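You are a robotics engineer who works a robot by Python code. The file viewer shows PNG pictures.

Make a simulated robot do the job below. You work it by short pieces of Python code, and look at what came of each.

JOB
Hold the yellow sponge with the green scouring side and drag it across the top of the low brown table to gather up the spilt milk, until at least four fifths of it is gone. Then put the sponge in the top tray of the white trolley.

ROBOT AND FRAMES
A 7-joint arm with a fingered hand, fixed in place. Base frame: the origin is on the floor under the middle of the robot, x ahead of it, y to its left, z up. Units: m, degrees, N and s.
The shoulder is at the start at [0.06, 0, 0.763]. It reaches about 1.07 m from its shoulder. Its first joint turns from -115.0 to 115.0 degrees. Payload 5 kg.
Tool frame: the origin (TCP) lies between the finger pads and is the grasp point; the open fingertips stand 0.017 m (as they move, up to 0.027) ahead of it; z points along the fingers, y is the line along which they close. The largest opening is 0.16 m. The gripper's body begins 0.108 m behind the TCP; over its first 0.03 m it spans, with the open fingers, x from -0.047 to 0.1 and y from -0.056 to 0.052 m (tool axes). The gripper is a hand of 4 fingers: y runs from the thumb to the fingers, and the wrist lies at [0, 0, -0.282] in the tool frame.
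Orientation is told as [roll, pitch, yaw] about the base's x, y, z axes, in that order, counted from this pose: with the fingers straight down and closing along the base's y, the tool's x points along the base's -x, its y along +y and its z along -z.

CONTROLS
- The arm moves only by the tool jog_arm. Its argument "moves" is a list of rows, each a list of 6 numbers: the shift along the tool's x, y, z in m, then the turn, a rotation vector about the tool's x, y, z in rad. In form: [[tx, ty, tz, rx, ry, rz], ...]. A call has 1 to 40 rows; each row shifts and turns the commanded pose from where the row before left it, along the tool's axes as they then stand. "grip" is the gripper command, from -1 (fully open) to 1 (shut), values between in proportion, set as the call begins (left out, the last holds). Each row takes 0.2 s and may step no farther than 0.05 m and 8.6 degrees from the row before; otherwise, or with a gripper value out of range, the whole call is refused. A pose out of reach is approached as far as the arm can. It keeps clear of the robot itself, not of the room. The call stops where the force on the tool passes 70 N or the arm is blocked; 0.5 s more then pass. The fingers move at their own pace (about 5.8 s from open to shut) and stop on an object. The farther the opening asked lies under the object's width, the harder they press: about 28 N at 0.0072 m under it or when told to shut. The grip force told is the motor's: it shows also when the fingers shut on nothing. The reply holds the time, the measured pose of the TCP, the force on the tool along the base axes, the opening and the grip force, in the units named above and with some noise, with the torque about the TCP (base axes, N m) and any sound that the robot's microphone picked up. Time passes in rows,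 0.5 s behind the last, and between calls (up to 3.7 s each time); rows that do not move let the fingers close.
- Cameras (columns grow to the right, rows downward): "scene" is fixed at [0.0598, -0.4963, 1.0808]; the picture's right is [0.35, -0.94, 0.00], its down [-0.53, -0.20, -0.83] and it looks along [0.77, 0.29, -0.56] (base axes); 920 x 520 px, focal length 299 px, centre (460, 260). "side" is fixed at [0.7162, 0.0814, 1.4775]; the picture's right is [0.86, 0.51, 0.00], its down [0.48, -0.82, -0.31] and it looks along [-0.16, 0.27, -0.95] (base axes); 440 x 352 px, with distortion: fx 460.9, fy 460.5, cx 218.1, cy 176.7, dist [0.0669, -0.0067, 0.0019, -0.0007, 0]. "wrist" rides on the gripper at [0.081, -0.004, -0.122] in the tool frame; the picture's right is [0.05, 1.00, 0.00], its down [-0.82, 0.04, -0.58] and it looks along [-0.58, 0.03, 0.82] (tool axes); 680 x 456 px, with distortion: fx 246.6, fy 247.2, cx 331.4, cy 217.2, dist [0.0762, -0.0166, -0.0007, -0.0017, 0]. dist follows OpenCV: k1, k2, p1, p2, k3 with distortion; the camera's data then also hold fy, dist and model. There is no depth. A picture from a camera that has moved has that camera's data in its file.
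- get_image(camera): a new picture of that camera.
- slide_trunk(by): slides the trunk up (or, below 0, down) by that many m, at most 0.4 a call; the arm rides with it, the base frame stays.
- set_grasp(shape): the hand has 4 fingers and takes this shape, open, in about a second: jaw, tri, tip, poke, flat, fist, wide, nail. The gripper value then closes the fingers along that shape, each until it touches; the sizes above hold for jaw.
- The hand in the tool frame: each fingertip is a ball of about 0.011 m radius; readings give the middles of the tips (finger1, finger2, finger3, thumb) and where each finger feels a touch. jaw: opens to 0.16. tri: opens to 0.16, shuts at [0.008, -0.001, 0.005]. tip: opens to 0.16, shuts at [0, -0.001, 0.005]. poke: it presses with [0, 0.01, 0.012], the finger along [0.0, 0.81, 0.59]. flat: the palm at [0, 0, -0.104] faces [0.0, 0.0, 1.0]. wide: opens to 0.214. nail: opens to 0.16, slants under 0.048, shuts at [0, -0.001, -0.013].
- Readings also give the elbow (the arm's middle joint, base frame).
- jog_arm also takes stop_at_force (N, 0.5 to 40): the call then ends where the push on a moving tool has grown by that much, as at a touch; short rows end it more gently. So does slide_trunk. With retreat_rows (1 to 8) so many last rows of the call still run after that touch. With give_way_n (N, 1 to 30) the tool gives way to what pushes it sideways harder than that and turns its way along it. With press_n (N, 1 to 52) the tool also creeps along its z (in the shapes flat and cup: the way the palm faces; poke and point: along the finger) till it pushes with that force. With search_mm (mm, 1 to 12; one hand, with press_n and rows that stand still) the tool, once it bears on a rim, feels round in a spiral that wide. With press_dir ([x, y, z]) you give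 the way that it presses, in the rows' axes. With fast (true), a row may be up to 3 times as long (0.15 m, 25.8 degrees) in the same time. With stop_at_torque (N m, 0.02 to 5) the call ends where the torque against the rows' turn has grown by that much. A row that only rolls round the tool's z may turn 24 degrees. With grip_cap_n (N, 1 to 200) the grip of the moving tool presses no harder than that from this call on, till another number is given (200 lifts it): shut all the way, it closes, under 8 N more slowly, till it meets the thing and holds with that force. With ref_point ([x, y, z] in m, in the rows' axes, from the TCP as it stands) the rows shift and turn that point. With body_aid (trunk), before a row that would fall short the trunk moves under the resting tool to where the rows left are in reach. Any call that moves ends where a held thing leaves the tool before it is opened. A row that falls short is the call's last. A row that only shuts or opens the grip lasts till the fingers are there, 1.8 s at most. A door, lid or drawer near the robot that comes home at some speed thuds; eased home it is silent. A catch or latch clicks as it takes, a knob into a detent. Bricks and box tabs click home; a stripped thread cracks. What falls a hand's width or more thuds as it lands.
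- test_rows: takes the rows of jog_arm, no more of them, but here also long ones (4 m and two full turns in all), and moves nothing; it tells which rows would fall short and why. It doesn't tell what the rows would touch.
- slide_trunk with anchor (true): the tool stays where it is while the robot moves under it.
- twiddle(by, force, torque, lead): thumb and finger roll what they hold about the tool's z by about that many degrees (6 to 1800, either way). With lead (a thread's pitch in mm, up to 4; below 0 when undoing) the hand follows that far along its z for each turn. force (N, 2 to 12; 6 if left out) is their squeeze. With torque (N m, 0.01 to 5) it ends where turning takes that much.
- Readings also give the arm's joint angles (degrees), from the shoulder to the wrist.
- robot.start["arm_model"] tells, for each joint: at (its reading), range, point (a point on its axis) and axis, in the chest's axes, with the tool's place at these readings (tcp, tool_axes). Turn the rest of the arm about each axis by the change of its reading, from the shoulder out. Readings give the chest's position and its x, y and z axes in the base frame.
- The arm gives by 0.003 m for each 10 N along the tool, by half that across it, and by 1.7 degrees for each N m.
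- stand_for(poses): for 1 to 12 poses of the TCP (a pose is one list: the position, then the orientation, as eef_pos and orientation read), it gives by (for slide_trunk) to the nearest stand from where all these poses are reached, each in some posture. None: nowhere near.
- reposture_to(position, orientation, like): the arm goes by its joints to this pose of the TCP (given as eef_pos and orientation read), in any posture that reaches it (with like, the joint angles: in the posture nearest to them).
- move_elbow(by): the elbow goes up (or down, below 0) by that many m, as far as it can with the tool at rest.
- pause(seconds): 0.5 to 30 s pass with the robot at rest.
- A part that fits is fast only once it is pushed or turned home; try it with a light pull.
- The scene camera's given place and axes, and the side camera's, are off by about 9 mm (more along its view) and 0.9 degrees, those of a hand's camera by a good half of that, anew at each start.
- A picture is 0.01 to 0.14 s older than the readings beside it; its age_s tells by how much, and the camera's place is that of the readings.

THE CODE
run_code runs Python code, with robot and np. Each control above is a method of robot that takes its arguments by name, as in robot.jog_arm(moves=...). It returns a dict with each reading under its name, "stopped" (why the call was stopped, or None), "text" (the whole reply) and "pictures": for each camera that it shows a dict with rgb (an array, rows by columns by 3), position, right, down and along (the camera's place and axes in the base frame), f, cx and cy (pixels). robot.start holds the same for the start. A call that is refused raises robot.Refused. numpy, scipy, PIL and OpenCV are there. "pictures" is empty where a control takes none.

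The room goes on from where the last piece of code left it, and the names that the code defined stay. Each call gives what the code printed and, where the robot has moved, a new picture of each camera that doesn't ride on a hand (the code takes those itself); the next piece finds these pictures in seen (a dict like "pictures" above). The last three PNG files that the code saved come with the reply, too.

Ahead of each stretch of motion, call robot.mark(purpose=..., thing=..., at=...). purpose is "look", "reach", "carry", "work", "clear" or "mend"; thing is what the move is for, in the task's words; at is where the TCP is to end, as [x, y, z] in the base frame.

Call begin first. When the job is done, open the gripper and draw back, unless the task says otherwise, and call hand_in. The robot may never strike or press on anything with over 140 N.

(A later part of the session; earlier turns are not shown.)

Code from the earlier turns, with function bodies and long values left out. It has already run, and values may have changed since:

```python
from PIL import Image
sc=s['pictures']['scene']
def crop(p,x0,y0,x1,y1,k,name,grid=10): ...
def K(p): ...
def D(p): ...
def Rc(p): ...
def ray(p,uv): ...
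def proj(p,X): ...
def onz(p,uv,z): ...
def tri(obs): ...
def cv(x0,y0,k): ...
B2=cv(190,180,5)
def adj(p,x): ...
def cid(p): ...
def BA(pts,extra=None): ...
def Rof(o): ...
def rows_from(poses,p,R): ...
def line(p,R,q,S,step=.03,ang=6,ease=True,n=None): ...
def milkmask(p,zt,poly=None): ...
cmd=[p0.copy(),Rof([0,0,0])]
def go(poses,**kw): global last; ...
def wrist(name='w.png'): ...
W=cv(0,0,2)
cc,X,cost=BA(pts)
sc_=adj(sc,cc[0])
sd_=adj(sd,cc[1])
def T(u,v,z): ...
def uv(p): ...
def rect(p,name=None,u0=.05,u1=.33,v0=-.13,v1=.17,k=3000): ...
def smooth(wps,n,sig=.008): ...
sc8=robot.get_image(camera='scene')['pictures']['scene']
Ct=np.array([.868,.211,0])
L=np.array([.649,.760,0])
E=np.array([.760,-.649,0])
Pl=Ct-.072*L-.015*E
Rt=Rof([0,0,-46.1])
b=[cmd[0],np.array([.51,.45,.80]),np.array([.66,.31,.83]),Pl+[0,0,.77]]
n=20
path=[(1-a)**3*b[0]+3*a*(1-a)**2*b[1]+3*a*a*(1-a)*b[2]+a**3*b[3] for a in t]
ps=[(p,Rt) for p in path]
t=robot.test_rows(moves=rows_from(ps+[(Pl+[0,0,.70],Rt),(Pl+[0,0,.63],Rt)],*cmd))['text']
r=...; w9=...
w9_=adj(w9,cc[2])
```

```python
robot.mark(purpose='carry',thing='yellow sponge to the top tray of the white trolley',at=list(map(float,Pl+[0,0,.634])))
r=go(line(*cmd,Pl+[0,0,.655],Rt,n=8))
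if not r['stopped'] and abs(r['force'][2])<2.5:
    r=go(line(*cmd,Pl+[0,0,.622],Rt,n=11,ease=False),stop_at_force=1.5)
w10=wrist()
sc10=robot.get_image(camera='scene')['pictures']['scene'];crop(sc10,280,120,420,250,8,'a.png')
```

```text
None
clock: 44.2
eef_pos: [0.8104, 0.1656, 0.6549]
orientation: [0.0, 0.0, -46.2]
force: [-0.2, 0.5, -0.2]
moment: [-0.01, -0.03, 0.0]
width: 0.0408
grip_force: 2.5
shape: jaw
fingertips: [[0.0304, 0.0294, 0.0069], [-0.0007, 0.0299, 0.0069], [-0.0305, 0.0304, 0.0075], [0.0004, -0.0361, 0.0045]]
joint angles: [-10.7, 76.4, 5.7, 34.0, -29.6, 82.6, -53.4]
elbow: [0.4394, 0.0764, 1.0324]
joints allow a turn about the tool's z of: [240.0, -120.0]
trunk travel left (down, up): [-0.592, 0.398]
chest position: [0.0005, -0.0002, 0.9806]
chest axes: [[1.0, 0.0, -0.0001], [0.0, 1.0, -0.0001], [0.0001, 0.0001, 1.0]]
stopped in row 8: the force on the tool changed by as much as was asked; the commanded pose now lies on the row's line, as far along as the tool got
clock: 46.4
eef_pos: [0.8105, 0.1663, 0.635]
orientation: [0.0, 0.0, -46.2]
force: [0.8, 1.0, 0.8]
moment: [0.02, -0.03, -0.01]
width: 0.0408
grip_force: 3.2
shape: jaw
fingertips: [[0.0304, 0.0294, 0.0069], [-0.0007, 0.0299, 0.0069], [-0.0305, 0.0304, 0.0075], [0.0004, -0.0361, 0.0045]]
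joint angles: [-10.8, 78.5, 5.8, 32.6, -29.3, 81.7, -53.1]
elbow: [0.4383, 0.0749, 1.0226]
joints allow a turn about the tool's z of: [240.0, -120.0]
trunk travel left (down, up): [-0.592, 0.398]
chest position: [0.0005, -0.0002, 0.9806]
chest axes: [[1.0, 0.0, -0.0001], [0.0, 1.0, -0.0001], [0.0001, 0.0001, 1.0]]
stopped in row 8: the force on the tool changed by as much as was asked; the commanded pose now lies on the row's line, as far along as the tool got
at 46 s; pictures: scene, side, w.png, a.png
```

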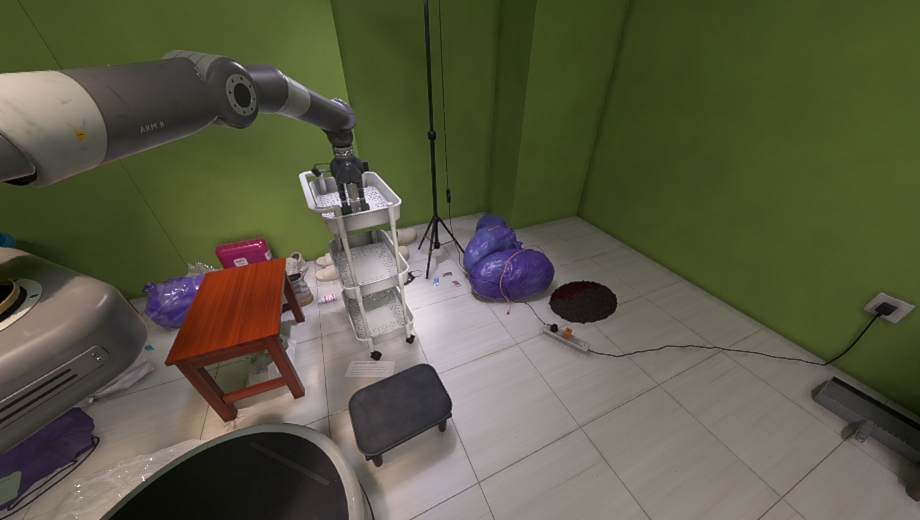

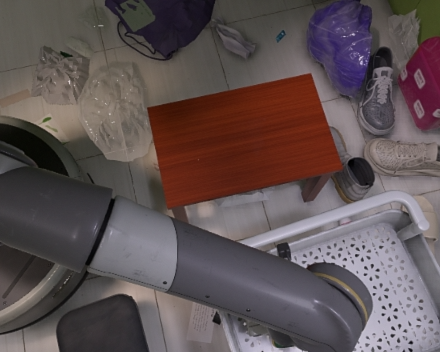

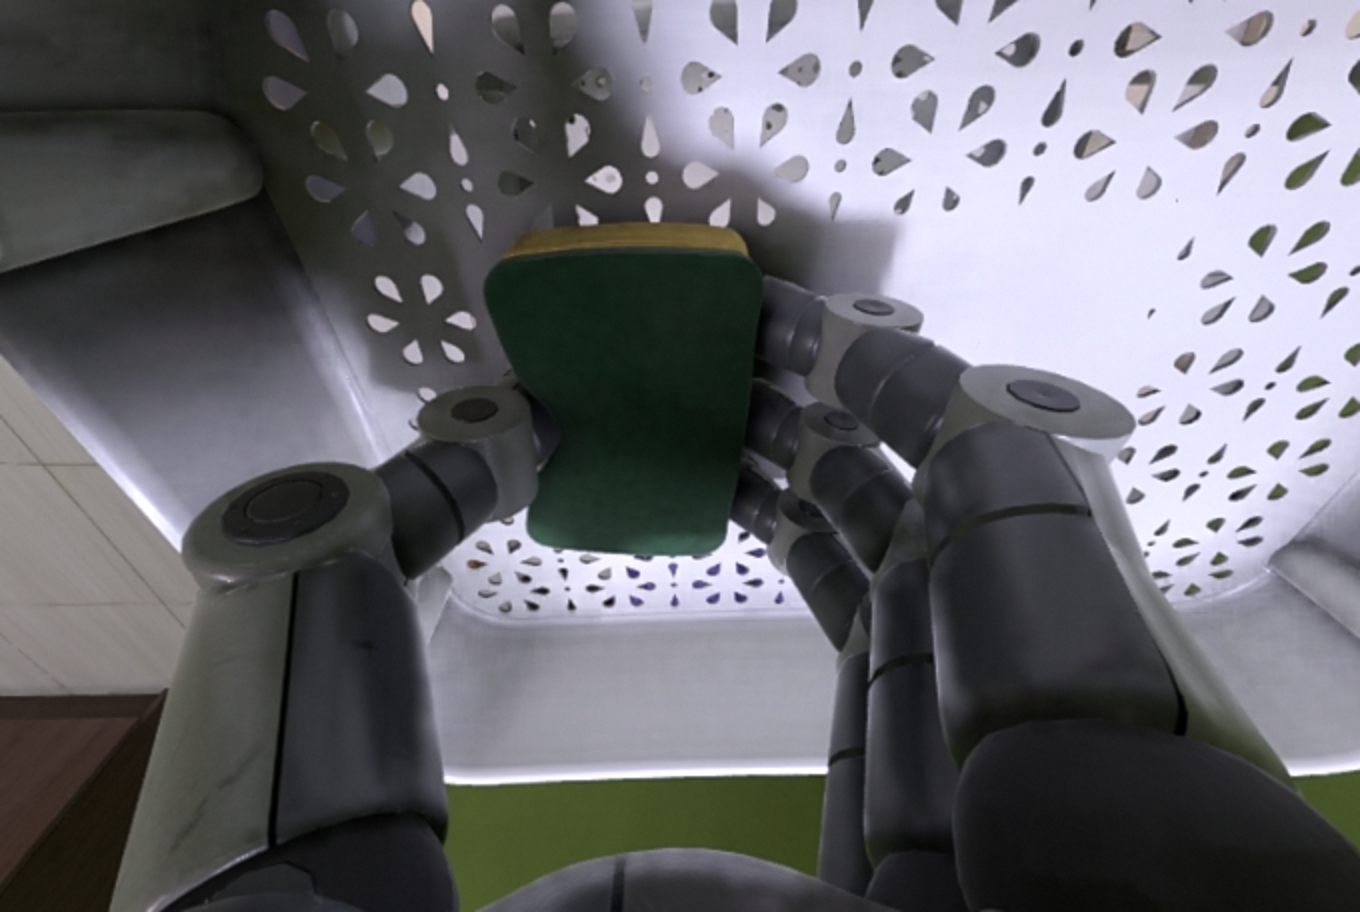

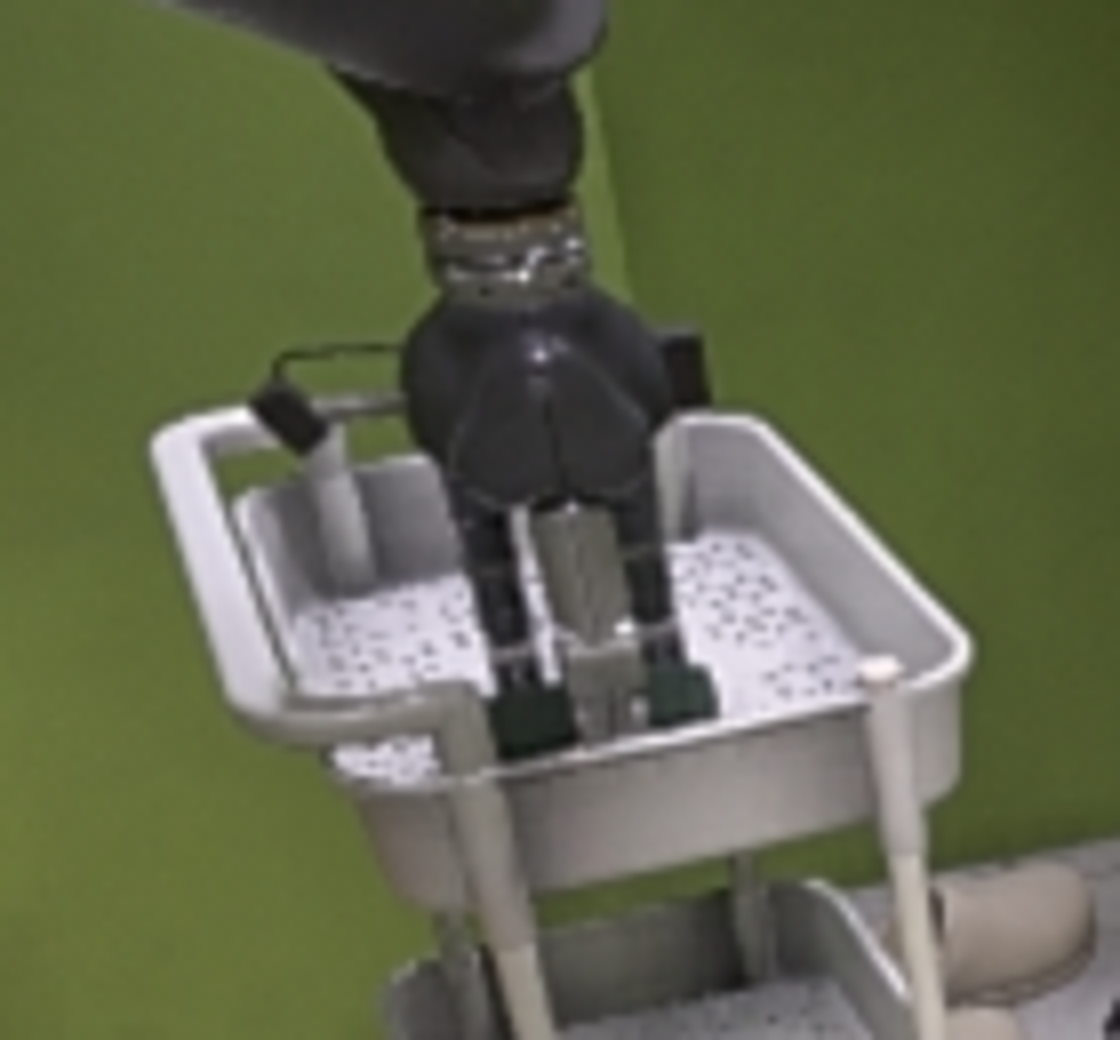

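```python
p=cmd[0].copy();end=np.array([.70,.19,.86])
b=[p,p+[0,0,.16],p+[0,0,.21],end]
n=14;t=np.arange(1,n+1)/n;t=.8*(3*t*t-2*t**3)+.2*t
path=[(1-a)**3*b[0]+3*a*(1-a)**2*b[1]+3*a*a*(1-a)*b[2]+a**3*b[3] for a in t]
print(np.round(path,3))
tt=robot.test_rows(moves=rows_from([(q,Rt) for q in path],*cmd))['text'];print(tt)
robot.mark(purpose='clear',thing='yellow sponge in the top tray of the white trolley',at=list(map(float,end)))
r=go([(p,Rt)],grip=-0.1)
w11=wrist('a.png')
if r['width']>.078 and 'every row is in reach' in tt:
    r=go([(q,Rt) for q in path])
    w12=wrist()
```

```text
[[0.81  0.166 0.647]
 [0.81  0.166 0.668]
 [0.81  0.166 0.695]
 [0.809 0.167 0.724]
 [0.807 0.167 0.753]
 [0.803 0.168 0.779]
 [0.797 0.169 0.802]
 [0.787 0.171 0.82 ]
 [0.773 0.174 0.834]
 [0.757 0.178 0.845]
 [0.74  0.182 0.852]
 [0.722 0.185 0.856]
 [0.708 0.188 0.859]
 [0.7   0.19  0.86 ]]
every row is in reach
fingertips at the last pose, as now bent (base frame): [[0.7, 0.231, 0.854], [0.722, 0.21, 0.854], [0.742, 0.189, 0.854], [0.674, 0.165, 0.857]]
None
clock: 47.4
eef_pos: [0.8106, 0.1663, 0.6348]
orientation: [0.0, 0.0, -46.2]
force: [-0.1, -0.4, 0.4]
mean force: [-0.29, -0.15, 0.22]
moment: [0.01, 0.01, 0.02]
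width: 0.0878
grip_force: 0.1
shape: jaw
fingertips: [[0.03, 0.055, 0.0064], [0.0002, 0.0551, 0.0058], [-0.0307, 0.0546, 0.0058], [-0.0001, -0.0571, 0.0044]]
joint angles: [-10.8, 78.5, 5.8, 32.7, -29.3, 81.6, -53.0]
elbow: [0.4383, 0.0749, 1.0226]
joints allow a turn about the tool's z of: [240.0, -120.0]
trunk travel left (down, up): [-0.592, 0.398]
chest position: [0.0005, -0.0002, 0.9806]
chest axes: [[1.0, 0.0, -0.0001], [0.0, 1.0, -0.0001], [0.0001, 0.0001, 1.0]]
None
clock: 50.5
eef_pos: [0.6987, 0.1891, 0.8625]
orientation: [0.1, -0.1, -46.2]
force: [0.1, 0.4, -0.3]
moment: [0.01, 0.0, 0.03]
width: 0.0879
grip_force: 0.0
shape: jaw
fingertips: [[0.03, 0.055, 0.0064], [0.0002, 0.0551, 0.0058], [-0.0307, 0.0546, 0.0058], [-0.0001, -0.0571, 0.0044]]
joint angles: [-13.1, 41.1, 5.8, 70.1, -27.3, 81.4, -48.2]
elbow: [0.3367, 0.0667, 1.2477]
joints allow a turn about the tool's z of: [300.0, -130.0]
trunk travel left (down, up): [-0.592, 0.398]
chest position: [0.0004, -0.0001, 0.9806]
chest axes: [[1.0, 0.0, 0.0], [0.0, 1.0, -0.0002], [0.0, 0.0002, 1.0]]
at 51 s; pictures: scene, side, a.png, w.png
```

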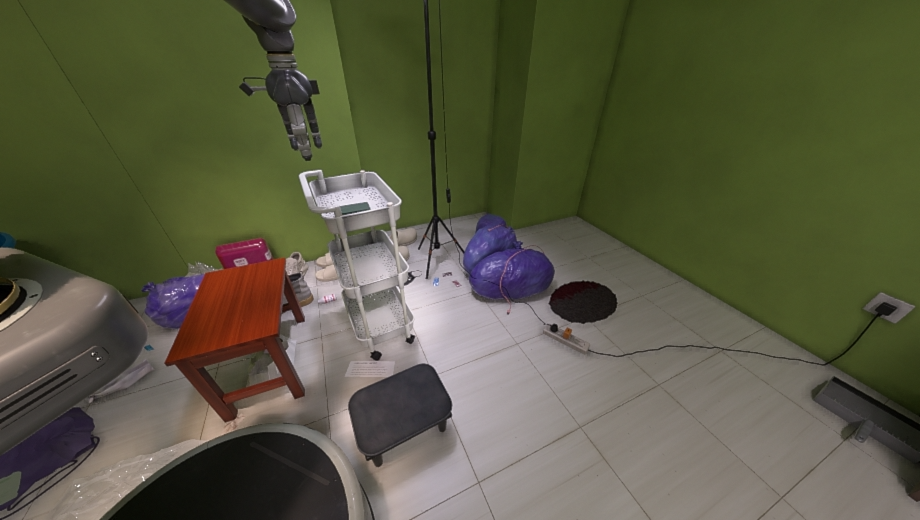

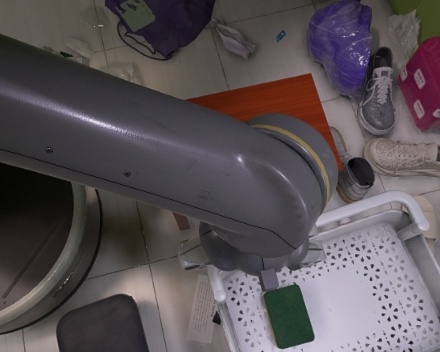

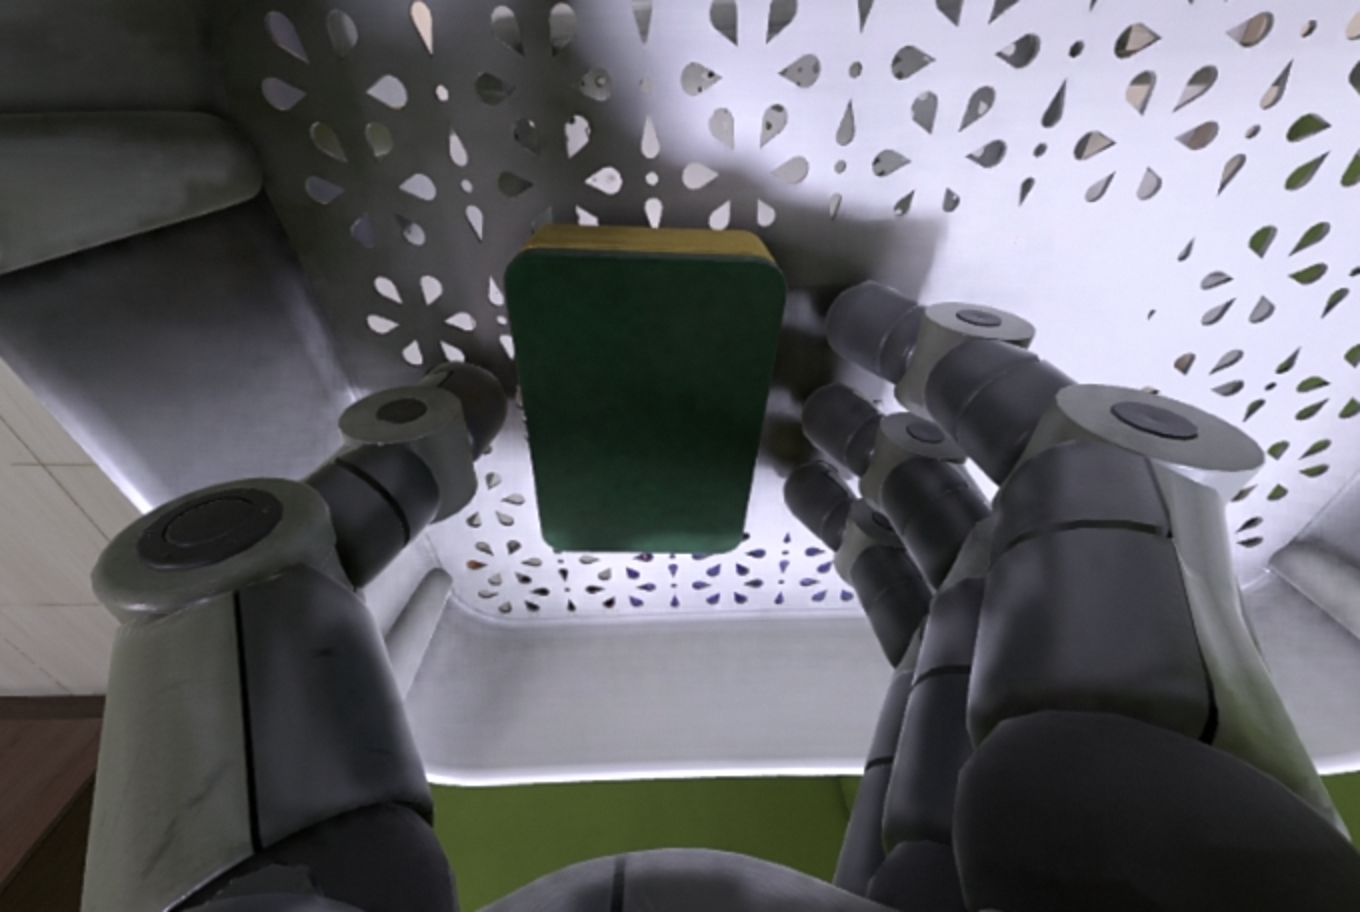

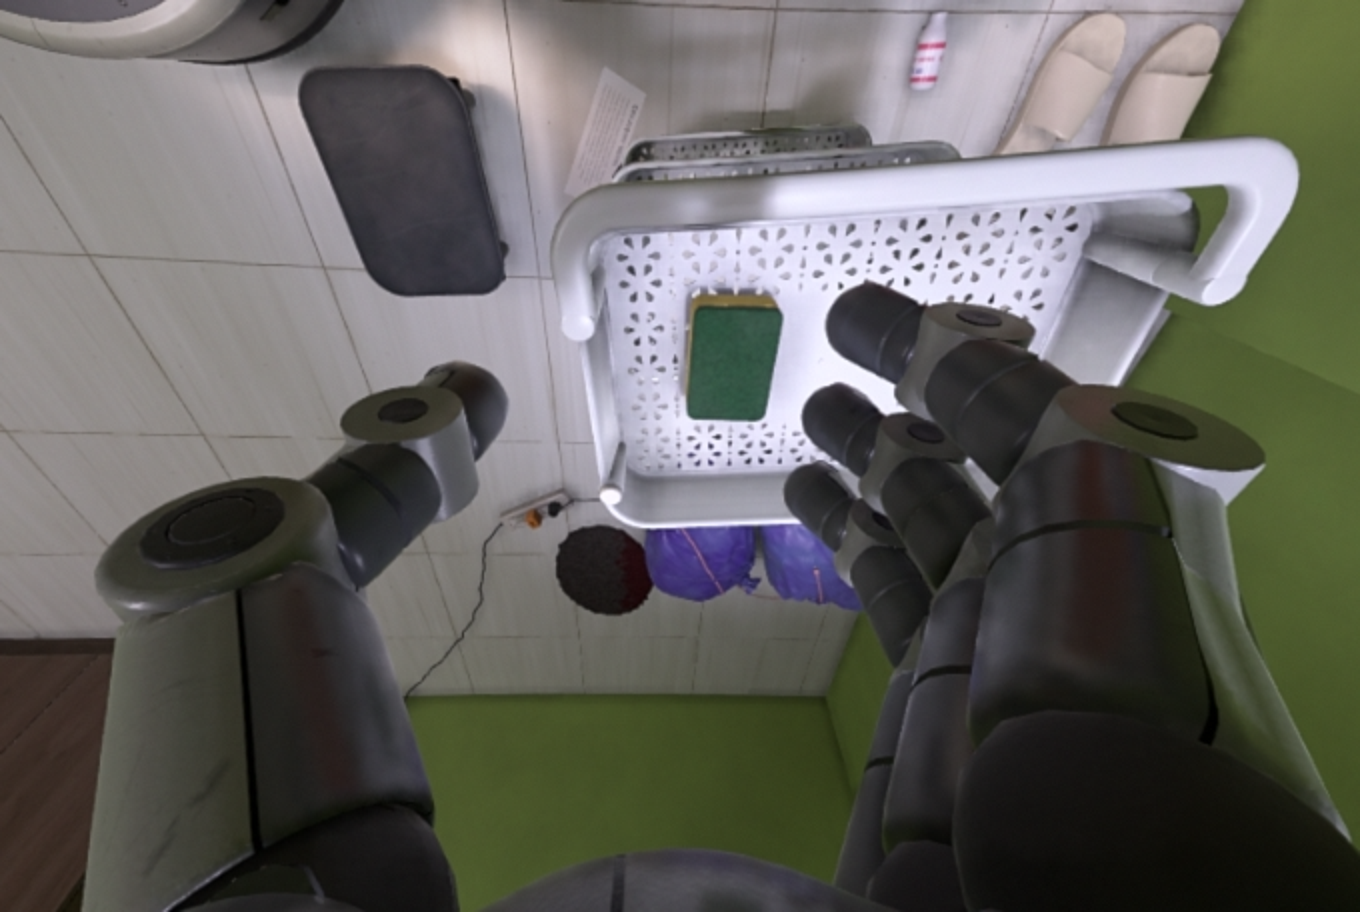

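```python
scf=robot.get_image(camera='scene')['pictures']['scene']
a0=rect(sc_);a1=rect(adj(scf,cc[0]))
for a in (a0,a1):
    q=a[60:-60,200:].astype(float);print('milk cm2',((q[...,2]>.5*q[...,0])&(q[...,2]>40)).sum()/900)
Image.fromarray(np.hstack([sc['rgb'][150:470,140:470],scf['rgb'][150:470,140:470]])).resize((1650,800),Image.BICUBIC).save('a.png')
```

```text
milk cm2 70.74555555555555
milk cm2 0.0
at 51 s; pictures: a.png
```

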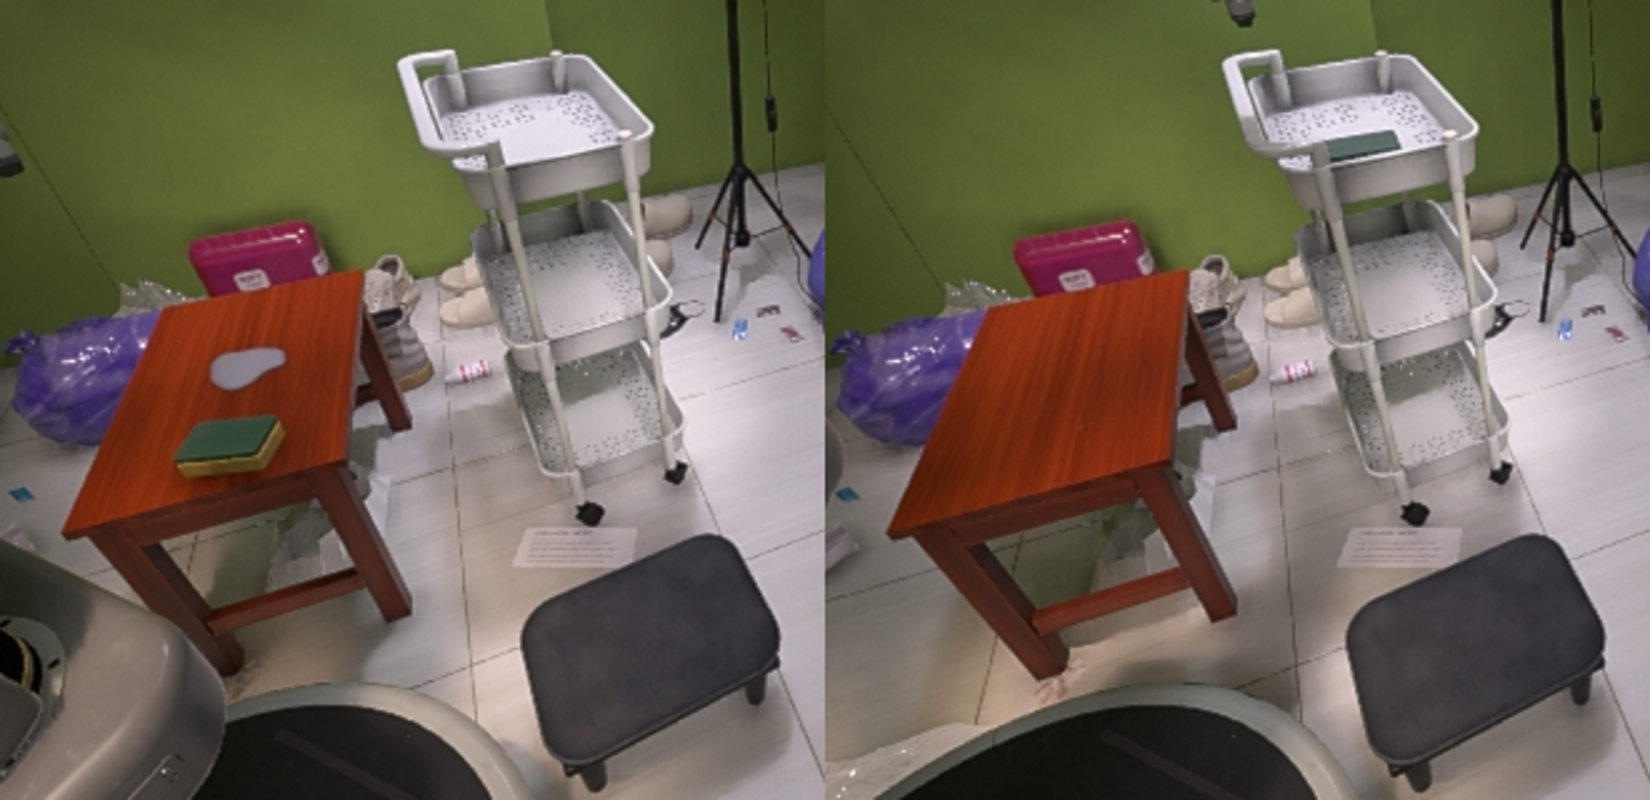

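Request:
hand_in()

```text
Handed in.
```

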